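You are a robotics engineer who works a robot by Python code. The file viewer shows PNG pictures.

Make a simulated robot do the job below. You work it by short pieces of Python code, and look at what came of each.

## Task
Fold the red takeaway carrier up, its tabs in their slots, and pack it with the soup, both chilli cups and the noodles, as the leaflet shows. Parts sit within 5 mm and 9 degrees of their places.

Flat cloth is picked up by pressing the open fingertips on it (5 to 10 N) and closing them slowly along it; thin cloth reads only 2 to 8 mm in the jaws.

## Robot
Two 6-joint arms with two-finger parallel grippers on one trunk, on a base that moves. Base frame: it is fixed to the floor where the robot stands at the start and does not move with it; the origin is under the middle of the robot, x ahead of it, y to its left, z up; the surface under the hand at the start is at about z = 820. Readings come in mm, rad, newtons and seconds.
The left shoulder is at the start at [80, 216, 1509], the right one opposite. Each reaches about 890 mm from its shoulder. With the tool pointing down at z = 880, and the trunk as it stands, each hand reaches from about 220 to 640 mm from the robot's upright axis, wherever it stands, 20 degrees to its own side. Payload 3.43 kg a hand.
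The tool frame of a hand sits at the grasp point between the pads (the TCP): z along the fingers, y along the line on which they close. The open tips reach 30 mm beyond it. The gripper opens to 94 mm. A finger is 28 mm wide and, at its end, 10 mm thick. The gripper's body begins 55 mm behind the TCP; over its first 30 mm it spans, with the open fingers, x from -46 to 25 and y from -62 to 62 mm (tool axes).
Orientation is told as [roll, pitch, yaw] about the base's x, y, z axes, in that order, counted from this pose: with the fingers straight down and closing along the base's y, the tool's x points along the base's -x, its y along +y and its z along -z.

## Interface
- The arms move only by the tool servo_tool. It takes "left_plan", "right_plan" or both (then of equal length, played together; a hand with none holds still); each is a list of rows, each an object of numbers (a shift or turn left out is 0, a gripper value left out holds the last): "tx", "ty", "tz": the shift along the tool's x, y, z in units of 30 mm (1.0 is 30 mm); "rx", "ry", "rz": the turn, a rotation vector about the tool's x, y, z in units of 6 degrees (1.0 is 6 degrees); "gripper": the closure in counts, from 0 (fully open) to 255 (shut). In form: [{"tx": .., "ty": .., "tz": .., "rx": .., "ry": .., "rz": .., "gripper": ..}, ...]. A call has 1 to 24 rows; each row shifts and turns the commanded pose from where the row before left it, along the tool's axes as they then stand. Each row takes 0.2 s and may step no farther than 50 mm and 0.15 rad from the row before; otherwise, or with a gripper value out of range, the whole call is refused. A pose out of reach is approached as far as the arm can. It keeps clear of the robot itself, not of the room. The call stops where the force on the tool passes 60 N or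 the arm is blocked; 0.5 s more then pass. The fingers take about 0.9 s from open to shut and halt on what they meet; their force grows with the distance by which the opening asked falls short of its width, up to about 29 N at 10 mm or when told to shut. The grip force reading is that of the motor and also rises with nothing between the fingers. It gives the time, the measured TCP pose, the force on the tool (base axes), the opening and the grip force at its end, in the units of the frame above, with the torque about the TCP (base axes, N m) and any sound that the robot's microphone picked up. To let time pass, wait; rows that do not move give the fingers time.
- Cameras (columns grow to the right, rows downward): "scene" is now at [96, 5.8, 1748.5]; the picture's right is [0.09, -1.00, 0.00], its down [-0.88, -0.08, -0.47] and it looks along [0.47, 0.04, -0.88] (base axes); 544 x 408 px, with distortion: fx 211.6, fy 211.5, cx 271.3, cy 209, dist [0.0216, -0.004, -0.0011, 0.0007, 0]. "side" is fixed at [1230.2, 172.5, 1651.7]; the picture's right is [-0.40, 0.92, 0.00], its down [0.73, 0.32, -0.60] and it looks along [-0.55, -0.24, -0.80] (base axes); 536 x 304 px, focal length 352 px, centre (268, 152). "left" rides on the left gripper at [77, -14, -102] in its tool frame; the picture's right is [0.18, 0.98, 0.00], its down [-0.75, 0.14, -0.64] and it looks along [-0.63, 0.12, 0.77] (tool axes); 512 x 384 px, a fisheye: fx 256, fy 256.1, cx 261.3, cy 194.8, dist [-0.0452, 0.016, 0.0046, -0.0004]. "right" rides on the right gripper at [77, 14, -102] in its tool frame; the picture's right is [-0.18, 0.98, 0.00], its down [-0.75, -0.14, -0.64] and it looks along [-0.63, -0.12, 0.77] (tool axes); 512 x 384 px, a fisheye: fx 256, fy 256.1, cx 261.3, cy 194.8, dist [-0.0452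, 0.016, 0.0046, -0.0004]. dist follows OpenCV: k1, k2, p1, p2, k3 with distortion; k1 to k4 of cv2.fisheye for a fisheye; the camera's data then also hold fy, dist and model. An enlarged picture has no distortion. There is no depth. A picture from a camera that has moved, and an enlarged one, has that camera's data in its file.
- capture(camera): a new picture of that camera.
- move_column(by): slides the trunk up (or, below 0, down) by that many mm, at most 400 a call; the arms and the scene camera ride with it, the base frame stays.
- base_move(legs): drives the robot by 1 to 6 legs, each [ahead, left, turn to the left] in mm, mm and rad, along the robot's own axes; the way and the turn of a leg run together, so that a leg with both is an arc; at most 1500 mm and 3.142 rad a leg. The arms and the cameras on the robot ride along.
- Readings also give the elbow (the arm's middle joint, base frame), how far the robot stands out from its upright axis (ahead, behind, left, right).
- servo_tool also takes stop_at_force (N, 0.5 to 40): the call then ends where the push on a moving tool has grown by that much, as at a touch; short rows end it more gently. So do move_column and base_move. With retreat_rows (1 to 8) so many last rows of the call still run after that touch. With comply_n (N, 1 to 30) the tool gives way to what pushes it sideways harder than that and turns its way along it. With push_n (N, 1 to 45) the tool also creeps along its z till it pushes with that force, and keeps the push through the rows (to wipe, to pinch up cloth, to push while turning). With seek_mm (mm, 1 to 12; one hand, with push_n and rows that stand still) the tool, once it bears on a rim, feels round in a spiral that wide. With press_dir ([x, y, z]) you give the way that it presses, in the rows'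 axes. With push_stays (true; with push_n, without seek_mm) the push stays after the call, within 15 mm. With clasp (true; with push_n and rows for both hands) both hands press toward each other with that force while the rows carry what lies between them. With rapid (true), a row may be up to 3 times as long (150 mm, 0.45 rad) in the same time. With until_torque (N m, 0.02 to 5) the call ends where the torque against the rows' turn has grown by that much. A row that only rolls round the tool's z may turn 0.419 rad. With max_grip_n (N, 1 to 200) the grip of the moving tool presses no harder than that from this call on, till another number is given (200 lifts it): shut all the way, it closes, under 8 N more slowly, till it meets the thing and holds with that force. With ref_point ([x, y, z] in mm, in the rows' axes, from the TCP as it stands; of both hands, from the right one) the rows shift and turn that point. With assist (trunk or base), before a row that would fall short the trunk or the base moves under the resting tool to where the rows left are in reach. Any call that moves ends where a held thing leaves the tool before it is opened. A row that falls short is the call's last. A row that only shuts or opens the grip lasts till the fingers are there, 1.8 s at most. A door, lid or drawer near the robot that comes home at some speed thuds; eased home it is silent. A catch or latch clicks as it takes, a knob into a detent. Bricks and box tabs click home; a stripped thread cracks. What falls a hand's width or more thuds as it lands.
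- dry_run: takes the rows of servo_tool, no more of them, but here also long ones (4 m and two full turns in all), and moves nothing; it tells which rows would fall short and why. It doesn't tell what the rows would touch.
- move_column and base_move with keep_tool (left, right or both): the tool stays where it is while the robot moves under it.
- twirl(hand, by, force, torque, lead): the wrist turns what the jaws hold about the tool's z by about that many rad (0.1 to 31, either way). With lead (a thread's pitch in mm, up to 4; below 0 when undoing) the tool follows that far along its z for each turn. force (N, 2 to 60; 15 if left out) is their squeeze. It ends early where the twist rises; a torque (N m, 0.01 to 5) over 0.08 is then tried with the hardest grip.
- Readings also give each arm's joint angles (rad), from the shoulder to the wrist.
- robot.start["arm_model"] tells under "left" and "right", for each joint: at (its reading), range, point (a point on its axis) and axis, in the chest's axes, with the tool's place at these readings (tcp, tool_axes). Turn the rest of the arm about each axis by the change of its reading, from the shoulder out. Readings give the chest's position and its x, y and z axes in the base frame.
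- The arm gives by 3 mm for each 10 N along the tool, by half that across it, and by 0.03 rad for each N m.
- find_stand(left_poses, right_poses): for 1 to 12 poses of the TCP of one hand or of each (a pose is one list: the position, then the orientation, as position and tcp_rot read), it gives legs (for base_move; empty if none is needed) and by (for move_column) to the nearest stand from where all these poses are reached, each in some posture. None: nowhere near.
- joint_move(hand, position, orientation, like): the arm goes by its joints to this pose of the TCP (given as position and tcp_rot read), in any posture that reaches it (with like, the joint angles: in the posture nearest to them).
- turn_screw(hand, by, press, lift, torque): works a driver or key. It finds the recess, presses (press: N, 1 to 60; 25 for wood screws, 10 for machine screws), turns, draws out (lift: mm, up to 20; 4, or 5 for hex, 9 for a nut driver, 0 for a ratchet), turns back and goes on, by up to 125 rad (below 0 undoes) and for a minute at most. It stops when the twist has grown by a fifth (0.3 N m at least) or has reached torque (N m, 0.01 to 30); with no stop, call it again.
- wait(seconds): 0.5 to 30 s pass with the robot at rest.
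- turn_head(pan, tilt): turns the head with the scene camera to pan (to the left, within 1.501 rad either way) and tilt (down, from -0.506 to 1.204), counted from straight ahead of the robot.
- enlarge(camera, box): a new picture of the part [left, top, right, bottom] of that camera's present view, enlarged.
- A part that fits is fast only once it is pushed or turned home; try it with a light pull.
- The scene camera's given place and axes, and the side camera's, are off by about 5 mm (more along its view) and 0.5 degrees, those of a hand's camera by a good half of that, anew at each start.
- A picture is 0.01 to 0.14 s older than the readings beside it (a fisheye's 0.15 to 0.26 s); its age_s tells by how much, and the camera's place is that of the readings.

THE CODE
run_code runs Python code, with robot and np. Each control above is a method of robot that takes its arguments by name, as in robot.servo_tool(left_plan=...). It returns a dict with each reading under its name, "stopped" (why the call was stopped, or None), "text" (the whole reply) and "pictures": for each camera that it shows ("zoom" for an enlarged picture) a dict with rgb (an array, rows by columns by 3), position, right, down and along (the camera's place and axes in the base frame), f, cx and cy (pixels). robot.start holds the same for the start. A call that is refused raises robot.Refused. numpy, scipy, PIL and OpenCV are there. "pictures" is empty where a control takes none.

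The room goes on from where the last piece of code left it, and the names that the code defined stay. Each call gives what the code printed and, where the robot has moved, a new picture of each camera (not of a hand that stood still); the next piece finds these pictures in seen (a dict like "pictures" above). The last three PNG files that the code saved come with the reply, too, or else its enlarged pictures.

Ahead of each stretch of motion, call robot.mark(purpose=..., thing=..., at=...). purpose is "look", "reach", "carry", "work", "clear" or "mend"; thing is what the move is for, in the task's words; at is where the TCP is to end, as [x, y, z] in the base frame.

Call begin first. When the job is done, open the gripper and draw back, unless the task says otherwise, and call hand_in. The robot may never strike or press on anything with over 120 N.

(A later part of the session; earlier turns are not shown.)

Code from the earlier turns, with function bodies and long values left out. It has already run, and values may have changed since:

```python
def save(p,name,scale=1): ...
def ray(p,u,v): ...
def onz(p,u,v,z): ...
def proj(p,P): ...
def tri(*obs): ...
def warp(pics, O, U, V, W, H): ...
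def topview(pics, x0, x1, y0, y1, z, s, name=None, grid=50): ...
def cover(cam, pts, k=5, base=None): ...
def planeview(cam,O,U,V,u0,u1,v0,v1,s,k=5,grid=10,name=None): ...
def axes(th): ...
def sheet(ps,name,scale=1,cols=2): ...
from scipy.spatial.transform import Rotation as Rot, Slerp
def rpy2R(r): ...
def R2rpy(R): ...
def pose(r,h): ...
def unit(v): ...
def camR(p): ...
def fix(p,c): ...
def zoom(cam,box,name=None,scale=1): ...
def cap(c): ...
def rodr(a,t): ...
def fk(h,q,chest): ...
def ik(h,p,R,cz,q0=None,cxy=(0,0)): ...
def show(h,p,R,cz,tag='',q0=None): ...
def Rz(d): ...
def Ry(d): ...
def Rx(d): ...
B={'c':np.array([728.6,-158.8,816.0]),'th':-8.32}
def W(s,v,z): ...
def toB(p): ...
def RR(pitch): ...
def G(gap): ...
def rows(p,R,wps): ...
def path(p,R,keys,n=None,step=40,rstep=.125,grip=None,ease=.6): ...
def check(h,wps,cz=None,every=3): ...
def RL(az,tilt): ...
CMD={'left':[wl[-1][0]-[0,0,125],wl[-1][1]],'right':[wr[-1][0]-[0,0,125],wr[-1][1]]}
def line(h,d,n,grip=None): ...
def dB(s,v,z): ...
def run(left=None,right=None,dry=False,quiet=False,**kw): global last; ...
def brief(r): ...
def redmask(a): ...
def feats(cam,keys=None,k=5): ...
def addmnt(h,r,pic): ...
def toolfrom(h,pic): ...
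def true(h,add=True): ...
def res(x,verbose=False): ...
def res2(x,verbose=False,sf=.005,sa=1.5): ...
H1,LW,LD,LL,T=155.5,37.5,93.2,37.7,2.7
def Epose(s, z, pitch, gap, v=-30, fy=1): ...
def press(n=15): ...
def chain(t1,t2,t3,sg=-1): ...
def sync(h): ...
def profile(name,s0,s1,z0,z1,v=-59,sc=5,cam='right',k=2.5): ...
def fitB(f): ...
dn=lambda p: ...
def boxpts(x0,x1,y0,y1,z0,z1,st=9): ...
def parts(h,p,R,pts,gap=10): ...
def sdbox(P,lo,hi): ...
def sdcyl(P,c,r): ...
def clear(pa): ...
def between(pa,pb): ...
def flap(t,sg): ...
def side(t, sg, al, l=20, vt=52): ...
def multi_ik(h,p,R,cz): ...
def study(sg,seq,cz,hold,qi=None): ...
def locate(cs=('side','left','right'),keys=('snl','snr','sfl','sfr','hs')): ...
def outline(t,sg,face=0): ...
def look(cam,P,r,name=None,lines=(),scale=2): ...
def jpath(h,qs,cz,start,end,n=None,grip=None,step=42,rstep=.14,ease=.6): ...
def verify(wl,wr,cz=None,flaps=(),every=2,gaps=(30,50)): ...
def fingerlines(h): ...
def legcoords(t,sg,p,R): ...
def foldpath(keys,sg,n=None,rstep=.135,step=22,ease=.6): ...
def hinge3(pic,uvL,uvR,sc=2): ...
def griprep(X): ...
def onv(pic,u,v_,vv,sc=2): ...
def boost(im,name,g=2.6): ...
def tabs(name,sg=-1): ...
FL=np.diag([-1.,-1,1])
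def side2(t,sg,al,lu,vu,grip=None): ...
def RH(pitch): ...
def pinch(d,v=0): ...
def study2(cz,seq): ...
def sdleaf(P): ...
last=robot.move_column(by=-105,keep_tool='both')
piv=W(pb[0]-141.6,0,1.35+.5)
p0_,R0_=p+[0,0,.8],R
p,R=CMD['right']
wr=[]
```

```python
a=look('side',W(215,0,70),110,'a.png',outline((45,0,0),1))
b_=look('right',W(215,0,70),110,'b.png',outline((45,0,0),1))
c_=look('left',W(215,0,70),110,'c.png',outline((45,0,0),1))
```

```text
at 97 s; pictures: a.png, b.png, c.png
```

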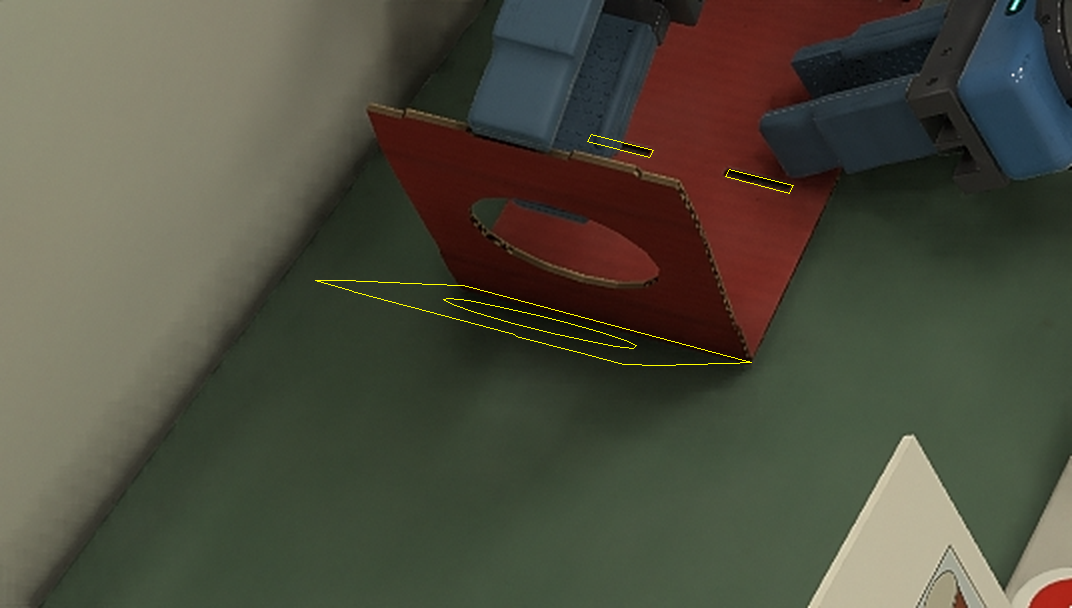

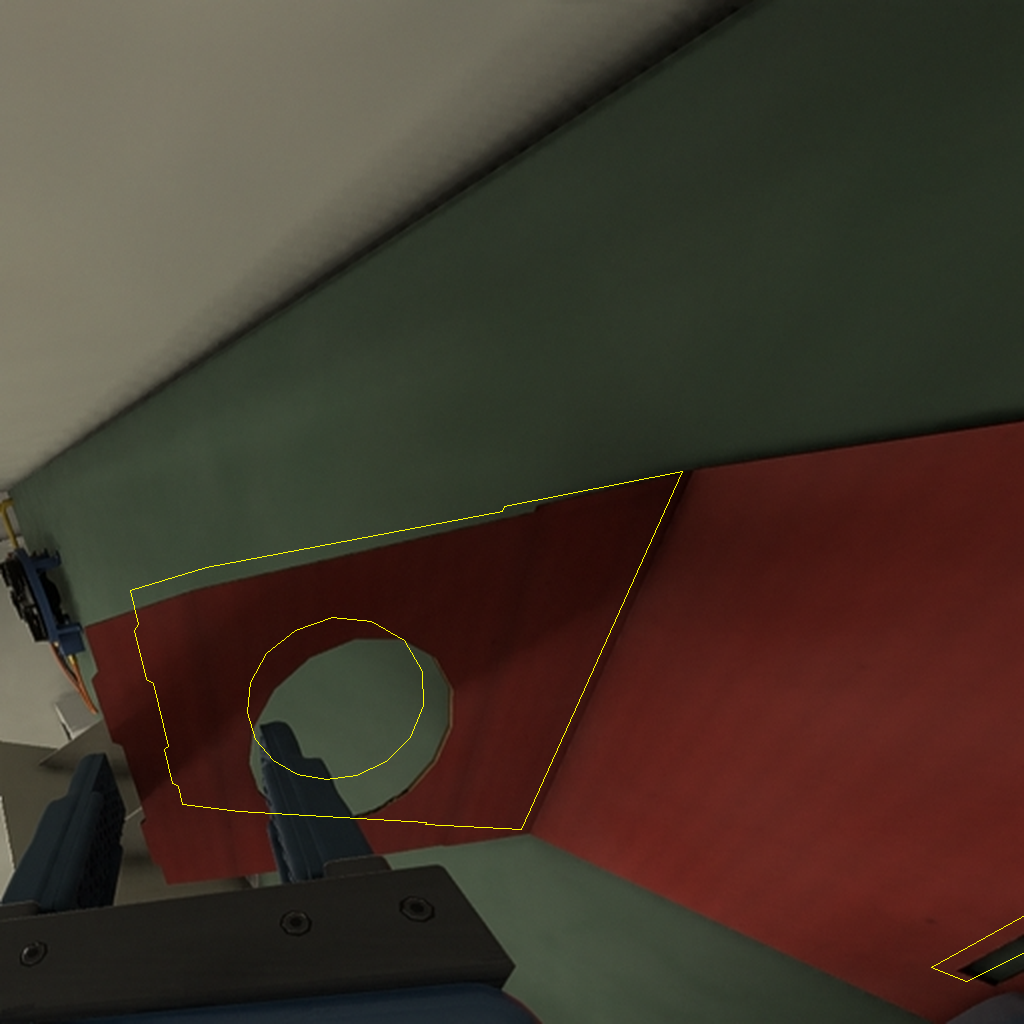

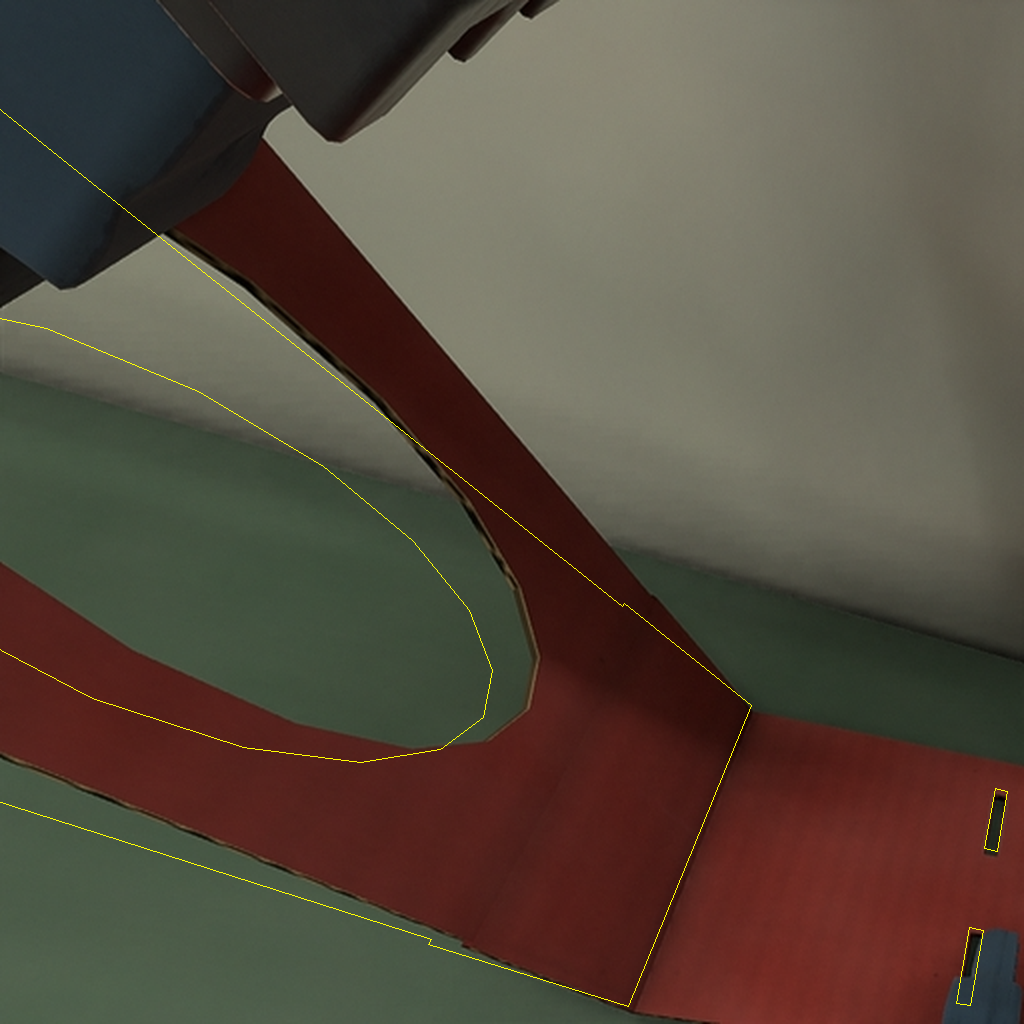

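```python
for uv,vv in(((681,183),56),((370,106),-56)):
    X=onv(a,*uv,vv-1.5);print(X,np.degrees(np.arctan2(X[2]-1.35,X[0]-H1)),np.hypot(X[2]-1.35,X[0]-H1))
best=min((sum(np.linalg.norm((proj(a,outline((t,0,0),1)[0][i]+dB(-.5,-1.5,0))[0]+.5)*2-uv) for i,uv in((5,(681,183)),(14,(370,106)))),t) for t in np.arange(58,72,.25));print(best);T1=best[1]
CMD['left']=list(true('left'));CMD['right']=list(true('right'))
g=side2((T1,0,0),1,-5,10.5,52.5);pre=(g[0]-24*g[1][:,2],g[1])
pl,Rl=CMD['left'];SL=Slerp([0,1],Rot.from_matrix([Rl,pre[1]]))
WL=path(pl,Rl,[(pl+dB(4,18,38),SL(.04).as_matrix()),(W(95,104,128),SL(.42).as_matrix()),pre],n=20,ease=.5)
R=RH(24);hold=(W(18,0,8.4)-30*R[:,2],R);pr,Rr=CMD['right'];SR=Slerp([0,1],Rot.from_matrix([Rr,R]))
WR=path(pr,Rr,[(pr-22*Rr[:,2],SR(.04).as_matrix()),(W(70,-2,115),SR(.55).as_matrix()),(hold[0]+dB(6,0,24),SR(.94).as_matrix()),(hold[0]+[0,0,3],R)],n=20,ease=.5)
verify(WL,WR,flaps=[((90,90,90),-1),((T1,0,0),1)],gaps=(30,56));run(WL,WR,dry=True)
```

```text
[212.402  54.5   145.444] 68.4510532410349 154.92262902898673
[216.266 -57.5   148.149] 67.51327994635675 158.87833444736177
(np.float64(13.387502241492859), np.float64(66.75))
0  l e0 [-0.53  0.01  1.83  0.83 -1.25  2.14] [ 400. -138.  856.] (26, 'box', 'table')(64, 'fing')(95, 'fing') r e0 [-0.06 -0.11  2.28 -0.01 -1.05 -1.53] [ 543. -191.  972.] (19, 'cam', 'wall')(40, 'elb')(13, 'fing') (46, 'cam', 'box')
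2  l e0 [-0.49  0.01  1.9   0.85 -1.32  2.18] [ 402. -126.  881.] (50, 'box', 'table')(69, 'fing')(100, 'fing') r e0 [-0.1  -0.16  2.37 -0.11 -1.16 -1.31] [ 513. -193.  971.] (26, 'cam', 'wall')(53, 'elb')(37, 'fing') (46, 'cam', 'box')
4  l e0 [-0.44  0.02  1.93  0.9  -1.37  2.21] [ 408. -115.  903.] (55, 'body', 'cN')(78, 'fing')(103, 'fing') r e0 [-0.13 -0.19  2.41 -0.17 -1.26 -1.12] [ 491. -195.  965.] (35, 'cam', 'wall')(61, 'elb')(53, 'fing') (55, 'fing', 'body')
6  l e0 [-0.38  0.06  1.93  0.98 -1.41  2.24] [ 425. -104.  924.] (55, 'body', 'cN')(103, 'fing')(97, 'fing') r e0 [-0.15 -0.2   2.44 -0.21 -1.35 -0.94] [ 474. -197.  956.] (44, 'cam', 'wall')(66, 'elb')(64, 'fing') (31, 'fing', 'fing')
8  l e0 [-0.32  0.11  1.89  1.06 -1.44  2.26] [447. -95. 942.] (51, 'box', 'cN')(132, 'fing')(86, 'fing') r e0 [-0.17 -0.21  2.45 -0.22 -1.44 -0.77] [ 458. -198.  946.] (48, 'upper', 'wall')(69, 'elb')(73, 'fing') (28, 'fing', 'body')
10  l e0 [-0.29  0.16  1.82  1.13 -1.44  2.26] [469. -91. 951.] (47, 'box', 'cN')(156, 'fing')(71, 'fing') r e0 [-0.17 -0.22  2.46 -0.22 -1.53 -0.61] [ 442. -199.  935.] (47, 'upper', 'wall')(71, 'elb')(83, 'fing') (43, 'fing', 'box')
12  l e0 [-0.26  0.21  1.73  1.21 -1.43  2.26] [492. -88. 957.] (46, 'box', 'cN')(180, 'fing')(55, 'fing') r e0 [-0.16 -0.23  2.48 -0.19 -1.6  -0.46] [ 425. -200.  924.] (47, 'upper', 'wall')(75, 'elb')(96, 'fing') (65, 'fing', 'box')
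14  l e0 [-0.23  0.27  1.63  1.28 -1.41  2.25] [518. -87. 963.] (48, 'box', 'cN')(206, 'fing')(36, 'fing') r e0 [-0.14 -0.25  2.48 -0.15 -1.66 -0.32] [ 408. -200.  911.] (47, 'upper', 'wall')(75, 'cam')(107, 'fing') (96, 'fing', 'box')
16  l e0 [-0.21  0.34  1.5   1.36 -1.39  2.23] [546. -85. 966.] (54, 'box', 'cN')(234, 'fing')(16, 'fing') r e0 [-0.1  -0.28  2.47 -0.08 -1.69 -0.18] [ 393. -201.  894.] (48, 'upper', 'wall')(65, 'fing')(117, 'fing') (128, 'fing', 'box')
18  l e0 [-0.19  0.42  1.35  1.43 -1.37  2.19] [576. -85. 968.] (43, 'wrist', 'soup')(263, 'fing')(14, 'fing') r e0 [-0.05 -0.31  2.43 -0.01 -1.68 -0.05] [ 381. -201.  869.] (50, 'upper', 'wall')(49, 'fing')(123, 'fing') (166, 'fing', 'box')
19  l e0 [-0.19  0.44  1.3   1.45 -1.37  2.17] [584. -85. 968.] (39, 'wrist', 'soup')(270, 'body')(19, 'fing') r e0 [-0.04 -0.32  2.4   0.01 -1.67 -0.02] [ 379. -201.  859.] (51, 'upper', 'wall')(42, 'cam')(124, 'fing') (177, 'fing', 'box')
every row is in reach
at 97 s; pictures: scene, side
```

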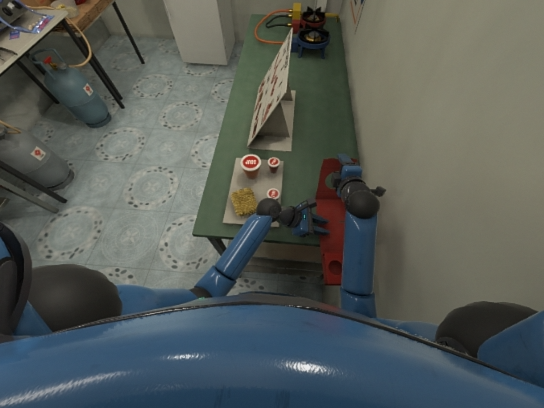

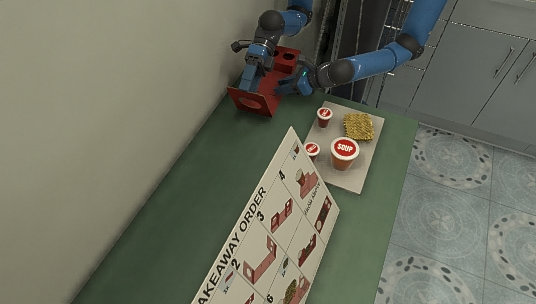

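```python
robot.mark(purpose='reach',thing='red takeaway carrier',at=g[0].round().tolist())
run(WL,WR,max_grip_n=200)
robot.mark(purpose='work',thing='red takeaway carrier',at=hold[0].round().tolist())
run(right=line('right',[0,0,0],4),push_n=18,press_dir=(CMD['right'][1].T@[0,0,-1.]).tolist(),push_stays=True)
locate(keys=('sfl','sfr'))
p,R=true('left');print(p,CMD['left'][0])
L=outline((T1,0,0),1)+fingerlines('left');P=chain(T1,0,0,1)[0];c=W(P[2][0]+7,62,P[2][1]+16)
a=look('side',c,45,'a.png',L);b_=look('scene',c,55,'b.png',L);c_=look('left',c,45,'c.png',L)
```

```text
left meas-cmd [ 0.2 -0.7 -4.3] [ 0.6  0.1 -0.1]
right meas-cmd [ 1.7 -0.3 -0.5] [ 0.2 -0.3  0.4]
t 102.5 stopped: None chest z 1277.7 []
  left [584.3 -85.4 963.8] B [218.7 102.3 143.8] rot [ 77.1  66.1 169.8] F [0.2, 0.6, -0.2] T [0.0, 0.02, 0.03] gap 29.8 0.1 elb [264. 181. 966.]
  right [ 380.2 -201.7  858.3] B [ 7.5 -0.4 38.3] rot [  0.2 -24.3   4.1] F [0.1, 0.0, -0.2] T [-0.01, 0.0, 0.0] gap 55.6 0.1 elb [   1. -218.  922.]
right meas-cmd [ 1.6 -0.6 -3.1] [ 0.2 -0.8  0.5]
t 103.4 stopped: None chest z 1278.5 []
  left [582.3 -84.3 964.2] B [216.8 103.6 144.2] rot [ 77.1  66.1 169.8] F [-0.4, -0.2, 0.1] T [-0.01, 0.0, 0.0] gap 29.8 0.1 elb [264. 181. 966.]
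  right [ 380.1 -202.   855.7] B [ 7.3 -0.7 35.7] rot [  0.1 -24.8   4.2] F [1.0, 0.1, 19.4] T [-0.06, -0.05, -0.01] gap 55.6 0.0 elb [  -3. -220.  923.]
side {'sfr': [61.4, -31.5]} None
left {} None
right {} None
[583.396 -85.31  963.205] [584.057 -84.665 968.062]
at 103 s; pictures: scene, right, left, side, a.png, b.png, c.png
```

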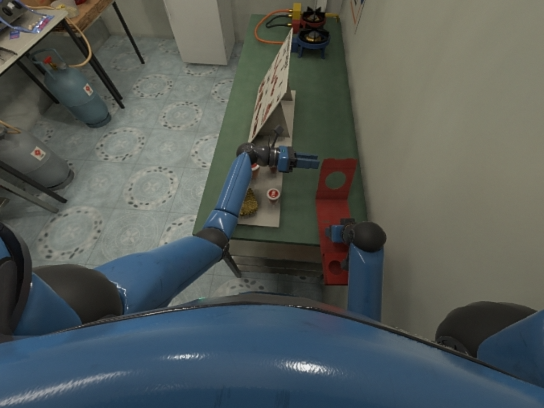

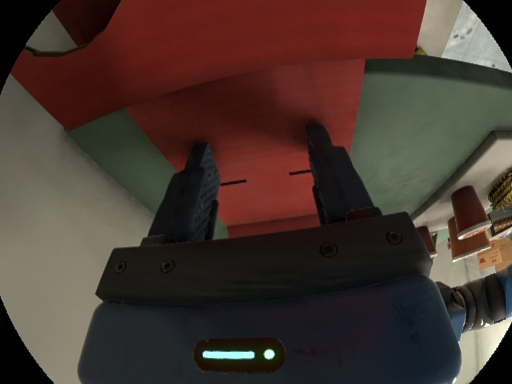

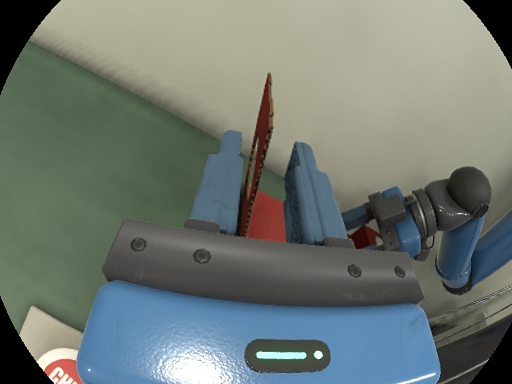

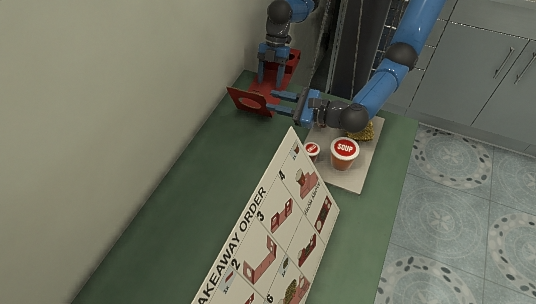

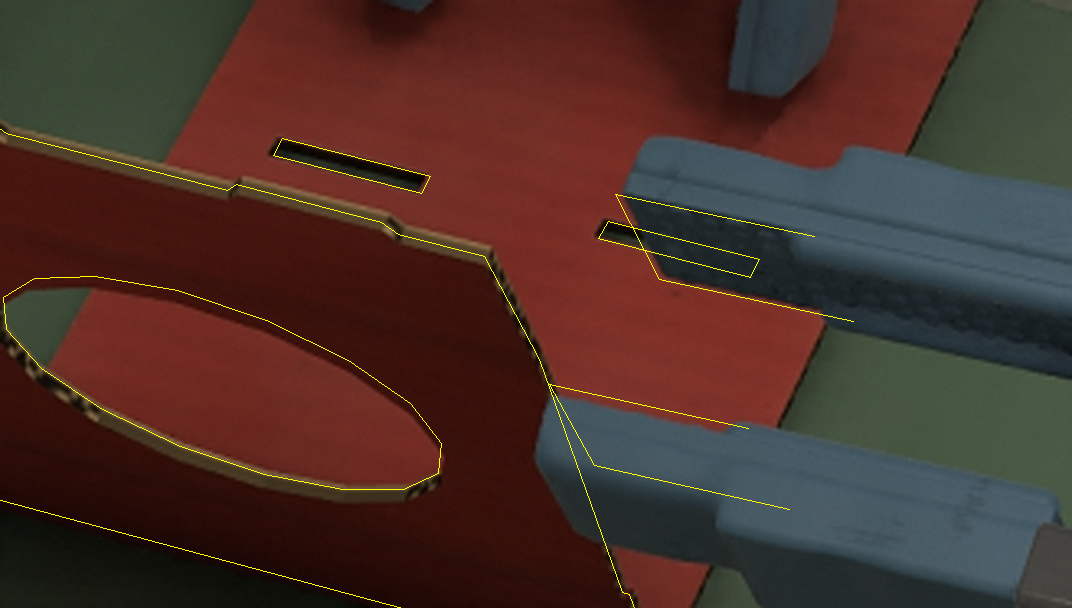

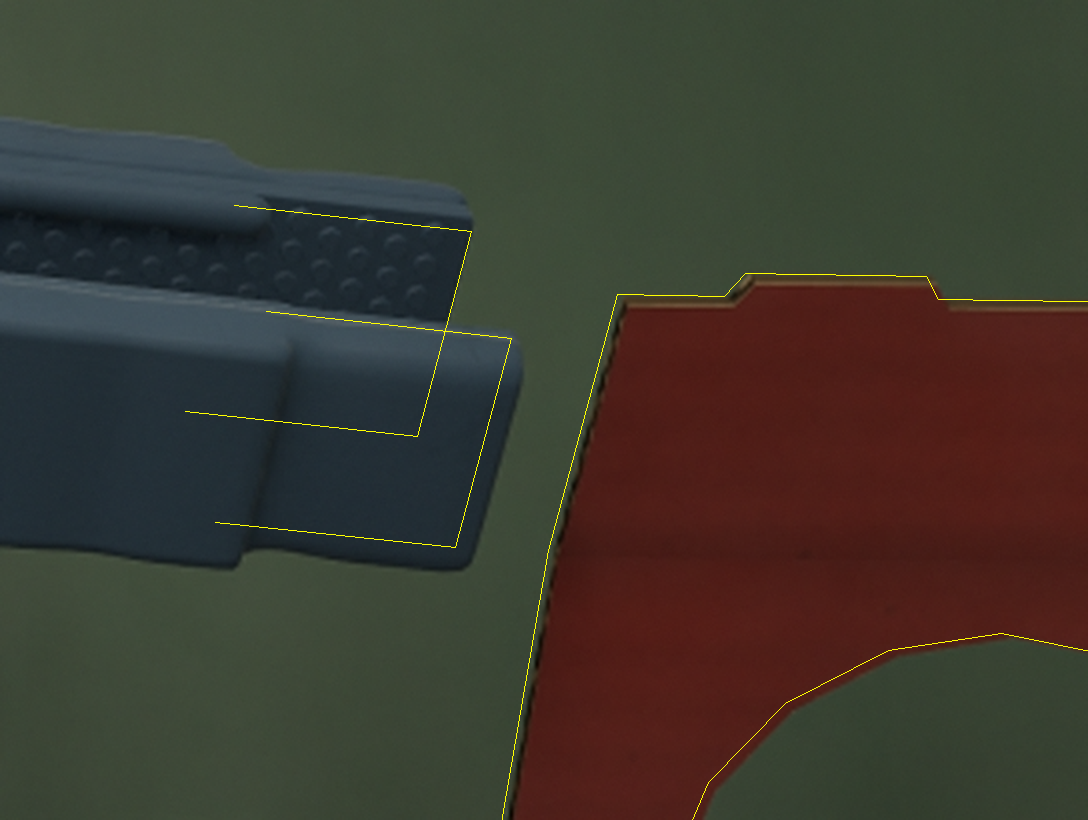

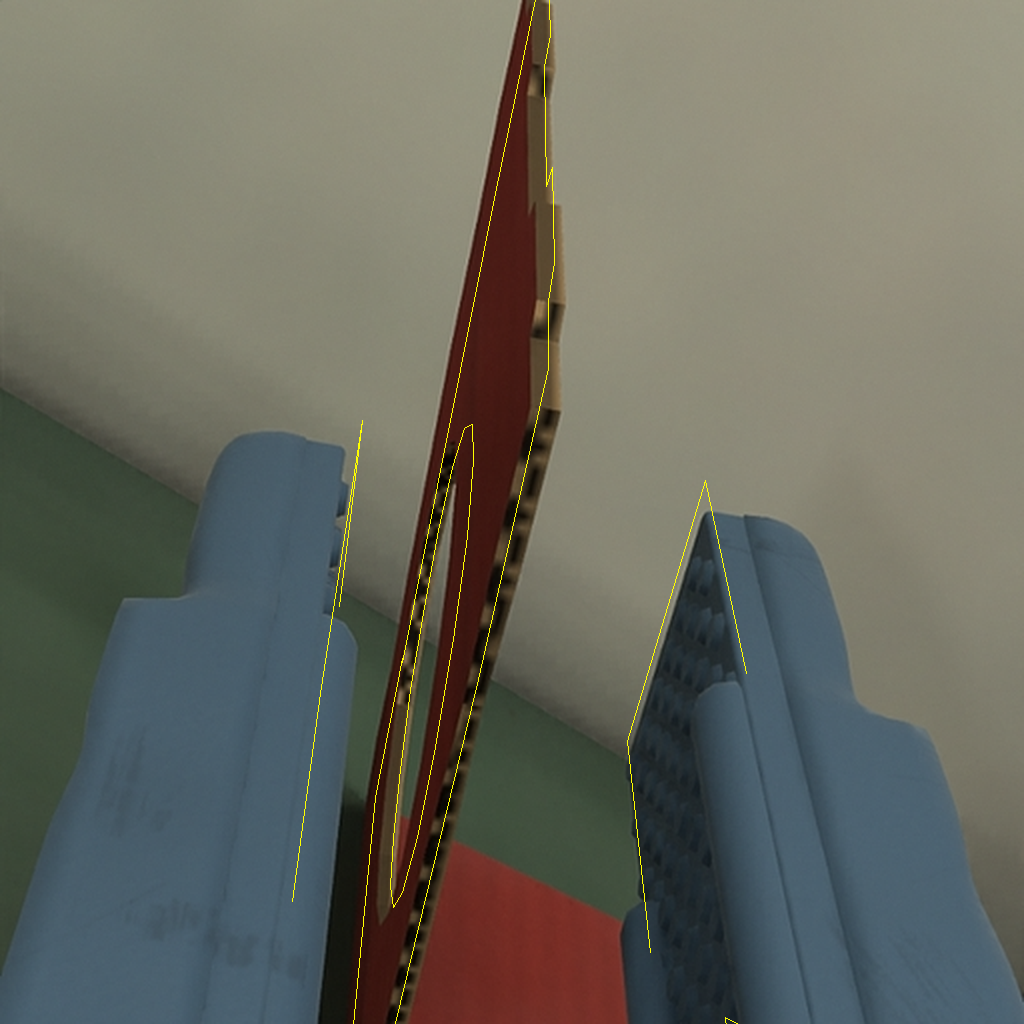

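```python
look('side',W(150,0,80),220,'a.png',outline((T1,0,0),1))
look('left',W(200,50,140),90,'b.png',outline((T1,0,0),1)+fingerlines('left'))
save(cap('scene'),'c.png',2)
```

```text
at 103 s; pictures: a.png, b.png, c.png
```

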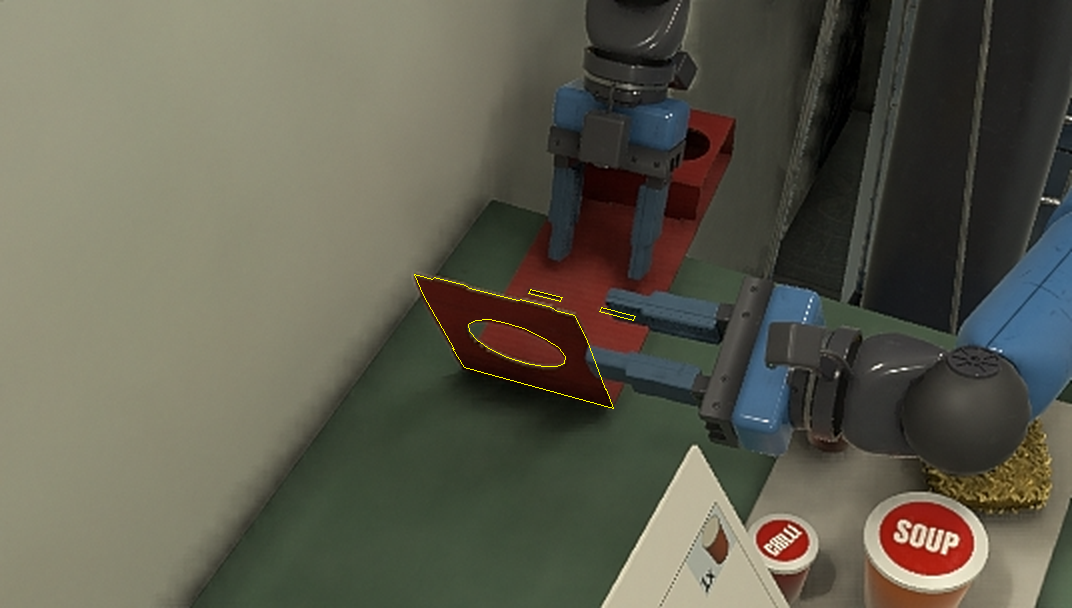

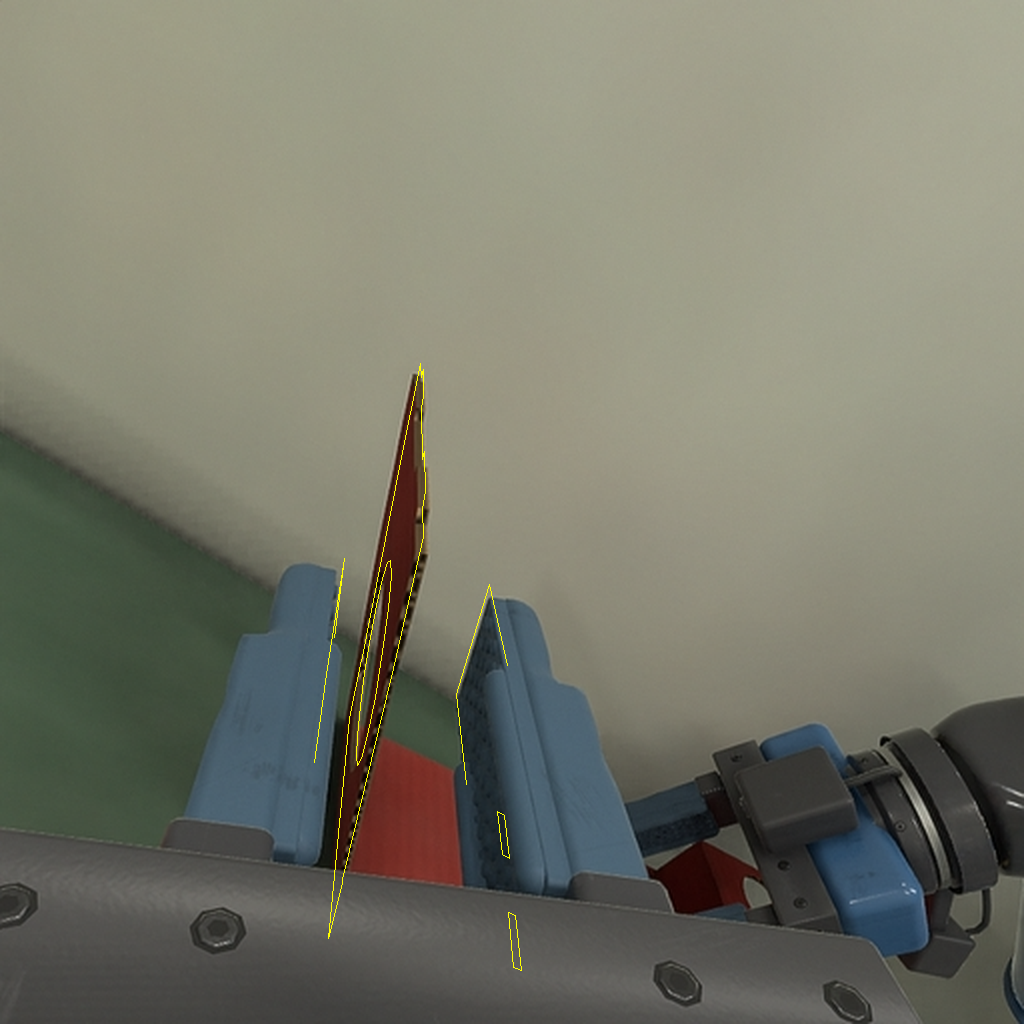

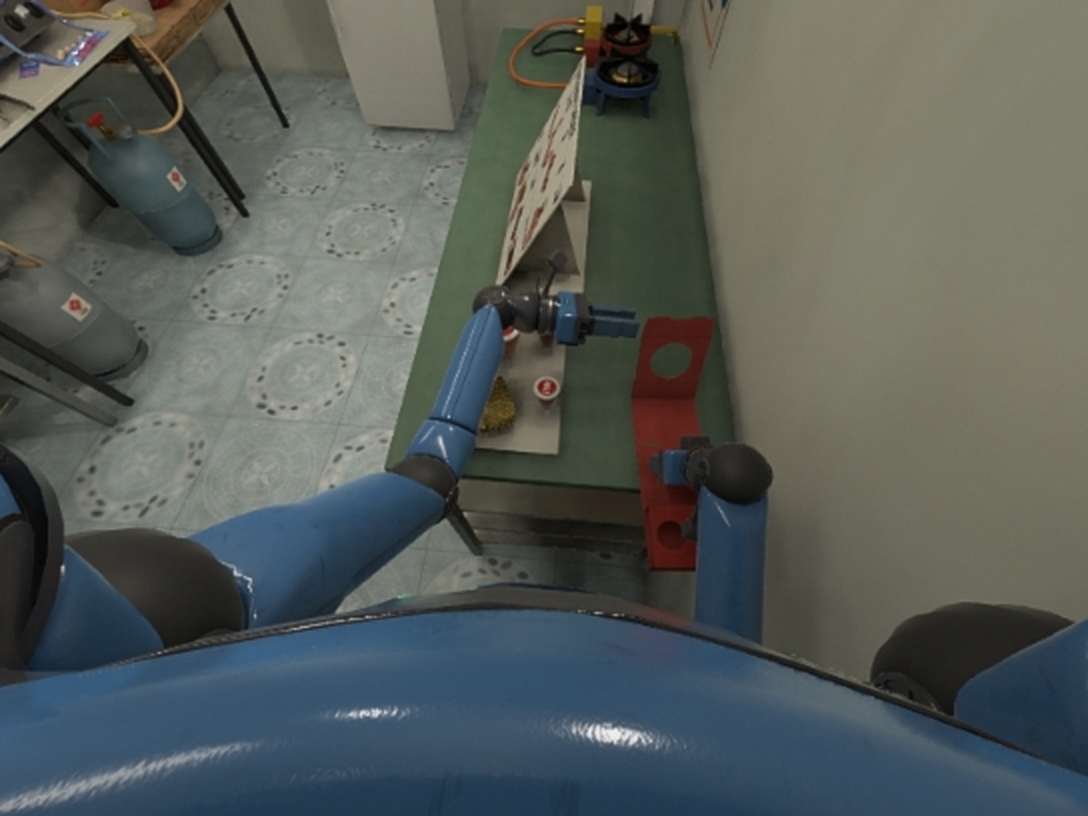

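```python
for i in range(3):
    p,R=true('left',False);print(p, np.degrees(Rot.from_matrix(R@CMD['left'][1].T).as_rotvec()))
sync('left')
g=side2((T1,0,0),1,-5,10,51.5)
print(g[0],toB(g[0]))
keys=[(T1,0,0,-5,10,51.5),(76,9,10,-6,10,51.5),(85,14,22,-8,10,51.5),(88,16,42,-8,10,51.5),(88,18,64,-2,10.5,51.2),(88,24,83,15,12,50),(88,38,88,31,13,49),(88,54,89,43,14,48.2),(89,70,90,47,14.2,48),(90,83,93,47,14.2,48)]
w0=path(*CMD['left'],[g],n=4,grip=G(16))
w1=foldpath(keys,1,rstep=.115)
print(len(w1))
verify(w0+w1,None,every=2,gaps=(5,56))
```

```text
[583.396 -85.31  963.205] [ 0.582  0.068 -0.158]
[583.396 -85.31  963.205] [ 0.582  0.068 -0.158]
[583.396 -85.31  963.205] [ 0.582  0.068 -0.158]
[ 584.665 -109.587  965.68 ] [217.509  78.173 145.68 ]
34
0  l e0 [-0.2   0.44  1.29  1.44 -1.36  2.16] [584. -90. 964.] (37, 'wrist', 'soup') (184, 'fing', 'box')
2  l e0 [-0.23  0.45  1.27  1.45 -1.33  2.16] [ 584. -105.  965.] (39, 'wrist', 'soup') (180, 'fing', 'box')
4  l e0 [-0.24  0.44  1.31  1.44 -1.31  2.12] [ 578. -110.  968.] (43, 'wrist', 'soup') (174, 'fing', 'box')
6  l e0 [-0.26  0.37  1.45  1.4  -1.29  1.96] [ 556. -112.  975.] (58, 'wrist', 'soup') (157, 'fing', 'box')
8  l e0 [-0.28  0.3   1.56  1.36 -1.26  1.8 ] [ 535. -113.  978.] (59, 'box', 'cN') (140, 'fing', 'box')
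10  l e0 [-0.3   0.23  1.67  1.31 -1.23  1.62] [ 513. -115.  977.] (58, 'box', 'cN') (122, 'fing', 'box')
12  l e0 [-0.32  0.17  1.74  1.29 -1.18  1.42] [ 496. -116.  974.] (55, 'box', 'cN') (104, 'fing', 'box')
14  l e0 [-0.34  0.12  1.77  1.3  -1.13  1.18] [ 485. -117.  969.] (52, 'box', 'cN') (91, 'fing', 'box')
16  l e0 [-0.35  0.09  1.78  1.32 -1.09  0.92] [ 478. -117.  964.] (46, 'body', 'cN') (82, 'fing', 'box')
18  l e0 [-0.34  0.09  1.73  1.41 -1.1   0.62] [ 475. -117.  957.] (31, 'body', 'cN') (77, 'fing', 'box')
20  l e0 [-0.32  0.12  1.65  1.49 -1.18  0.34] [ 473. -116.  951.] (21, 'body', 'cN') (74, 'fing', 'box')
22  l e0 [-0.3   0.18  1.56  1.52 -1.32  0.1 ] [ 472. -115.  945.] (19, 'body', 'cN') (72, 'fing', 'box')
24  l e0 [-0.29  0.26  1.48  1.49 -1.47 -0.07] [ 472. -115.  941.] (16, 'body', 'cN') (70, 'fing', 'box')
26  l e0 [-0.3   0.32  1.43  1.41 -1.61 -0.21] [ 467. -115.  935.] (16, 'body', 'cN') (63, 'fing', 'box')
28  l e0 [-0.32  0.36  1.43  1.3  -1.71 -0.33] [ 460. -116.  928.] (26, 'body', 'cN') (58, 'fing', 'body')
30  l e0 [-0.36  0.39  1.47  1.15 -1.79 -0.44] [ 453. -117.  919.] (36, 'cam', 'cN') (52, 'fing', 'body')
32  l e0 [-0.4   0.36  1.57  0.98 -1.8  -0.55] [ 444. -119.  906.] (36, 'cam', 'cN') (43, 'fing', 'fing')
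34  l e0 [-0.45  0.28  1.68  0.82 -1.73 -0.67] [ 435. -120.  889.] (37, 'cam', 'cN') (33, 'fing', 'fing')
36  l e0 [-0.49  0.19  1.78  0.68 -1.6  -0.8 ] [ 431. -121.  872.] (39, 'cam', 'cN') (28, 'fing', 'fing')
37  l e0 [-0.51  0.16  1.81  0.64 -1.55 -0.84] [ 430. -121.  867.] (38, 'cam', 'tray') (27, 'fing', 'fing')
at 103 s; pictures: none, as the robot has not moved
```

```python
robot.mark(purpose='reach',thing='far leg of the takeaway carrier',at=[float(x) for x in g[0]])
run(left=w0+[(g[0],g[1],255)],max_grip_n=11)
def legc(t,sg,p,R):
    if sg>0:R=R@FL
    return np.round(legcoords(t,sg,p,R),1)
p,R=true('left',False);print(p-g[0],legc((T1,0,0),1,p,R))
look('side',W(200,20,120),100,'a.png',outline((T1,0,0),1)+fingerlines('left'))
look('left',W(205,50,140),80,'b.png',outline((T1,0,0),1)+fingerlines('left'))
look('scene',W(205,30,130),90,'c.png',outline((T1,0,0),1)+fingerlines('left'))
```

```text
left meas-cmd [-0.8  0.2  0.1] [0.  0.1 0.2]
t 106.1 stopped: None chest z 1278.4 []
  left [ 583.9 -109.4  965.8] B [216.8  78.4 145.8] rot [ 78.6  66.2 171.5] F [-1.9, 0.7, 0.1] T [-0.03, 0.02, -0.01] gap 2.3 9.8 elb [268. 172. 971.]
  right [ 380.1 -201.9  855.7] B [ 7.3 -0.6 35.7] rot [  0.1 -24.8   4.2] F [2.0, -0.5, 18.1] T [0.0, -0.01, -0.04] gap 55.6 0.1 elb [  -2. -217.  926.]
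[ 0.452  1.209 -0.571] [ 9.7 52.7  0.8]
at 106 s; pictures: scene, left, side, a.png, b.png, c.png
```

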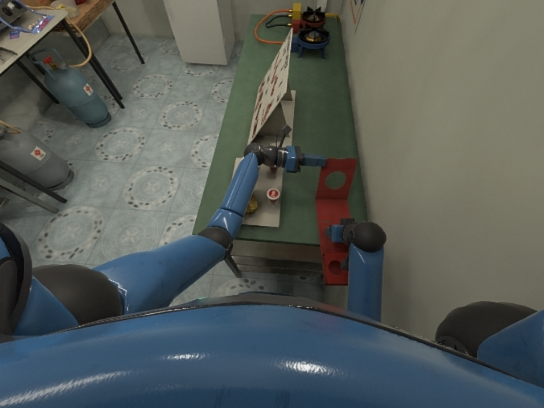

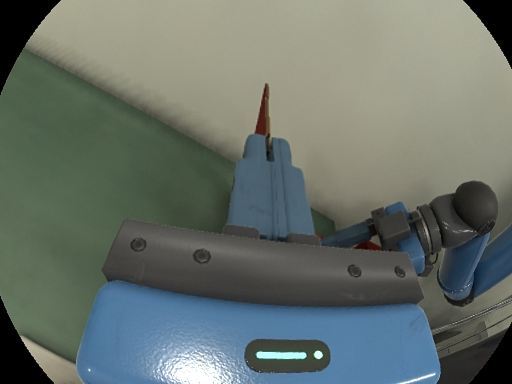

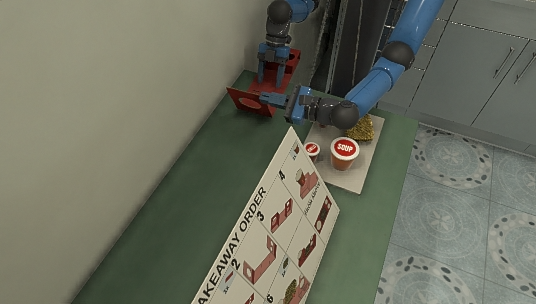

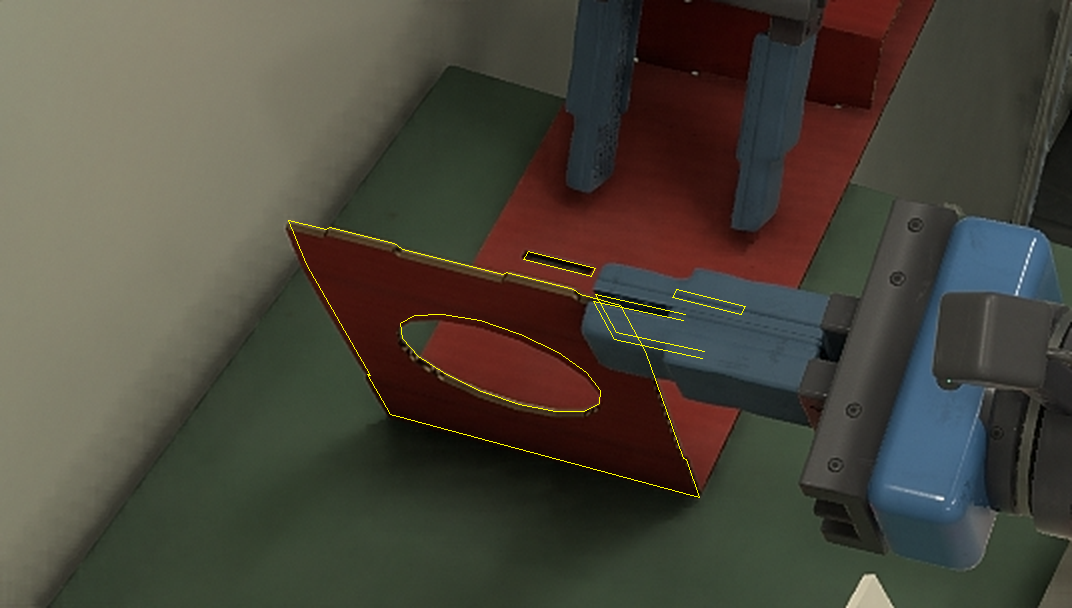

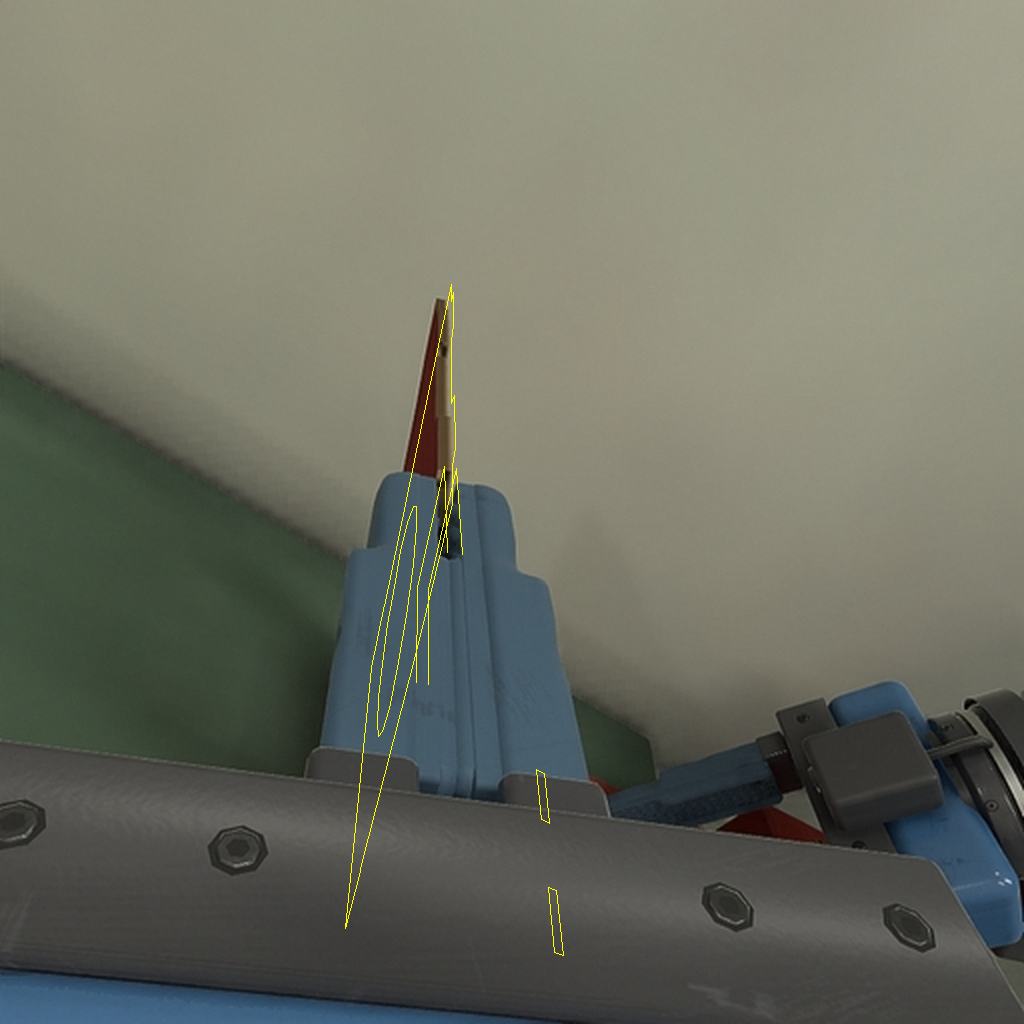

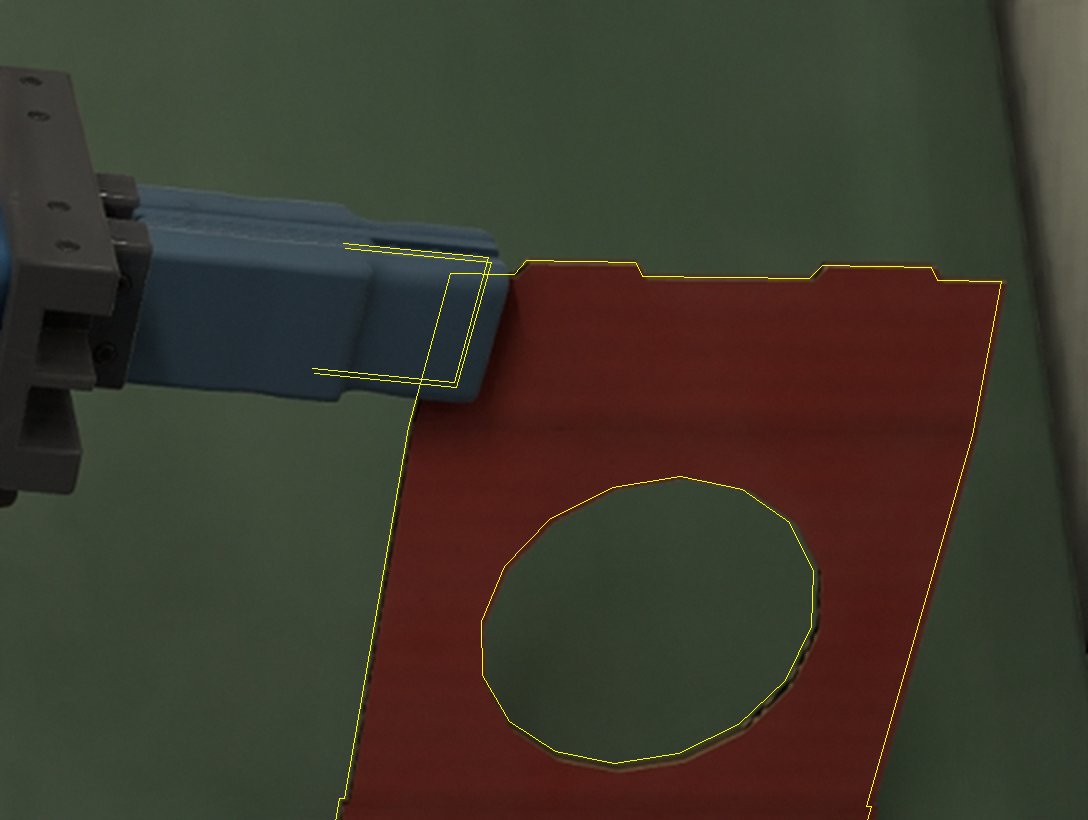

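```python
robot.mark(purpose='work',thing='fold the far wall, deck and leg of the takeaway carrier',at=[float(x) for x in w1[-1][0]])
run(left=w1[:17])
def fitang(p,R,sg,lu,vu=None,t0=(88,20,70)):
    Rr=R@FL if sg>0 else R
    c=toB(p+Rr@np.array([14,0,28.]));n=Rz(B['th']).T@Rr[:,1]
    def res(t):
        P,D,N=chain(*t,sg);q=P[2]+lu*D[2];return [q[0]-c[0],q[1]-c[2],100*(D[2]@n[[0,2]])]
    from scipy.optimize import least_squares
    return least_squares(res,t0).x
p,R=true('left',False);t=fitang(p,R,1,10.5);print(t)
look('side',W(130,20,90),120,'a.png',outline(t,1)+fingerlines('left'))
look('left',W(120,20,100),110,'b.png',outline(t,1)+fingerlines('left'))
look('scene',W(130,20,100),110,'c.png',outline(t,1)+fingerlines('left'))
```

```text
left meas-cmd [ 1.4 -0.6  1.4] [-0.1  0.   0.3]
t 109.9 stopped: None chest z 1278.4 []
  left [ 474.4 -116.7  952.5] B [107.   78.3 132.5] rot [-90.    6.6   4.6] F [0.6, -1.4, -2.9] T [0.12, 0.16, 0.18] gap 2.7 10.5 elb [154. 188. 920.]
  right [ 379.9 -201.8  855.7] B [ 7.2 -0.5 35.7] rot [ -0.1 -24.9   4.1] F [0.3, -0.3, 18.7] T [-0.05, -0.04, -0.04] gap 55.6 0.0 elb [  -2. -217.  926.]
[84.15  23.295 66.02 ]
at 110 s; pictures: scene, left, side, a.png, b.png, c.png
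```

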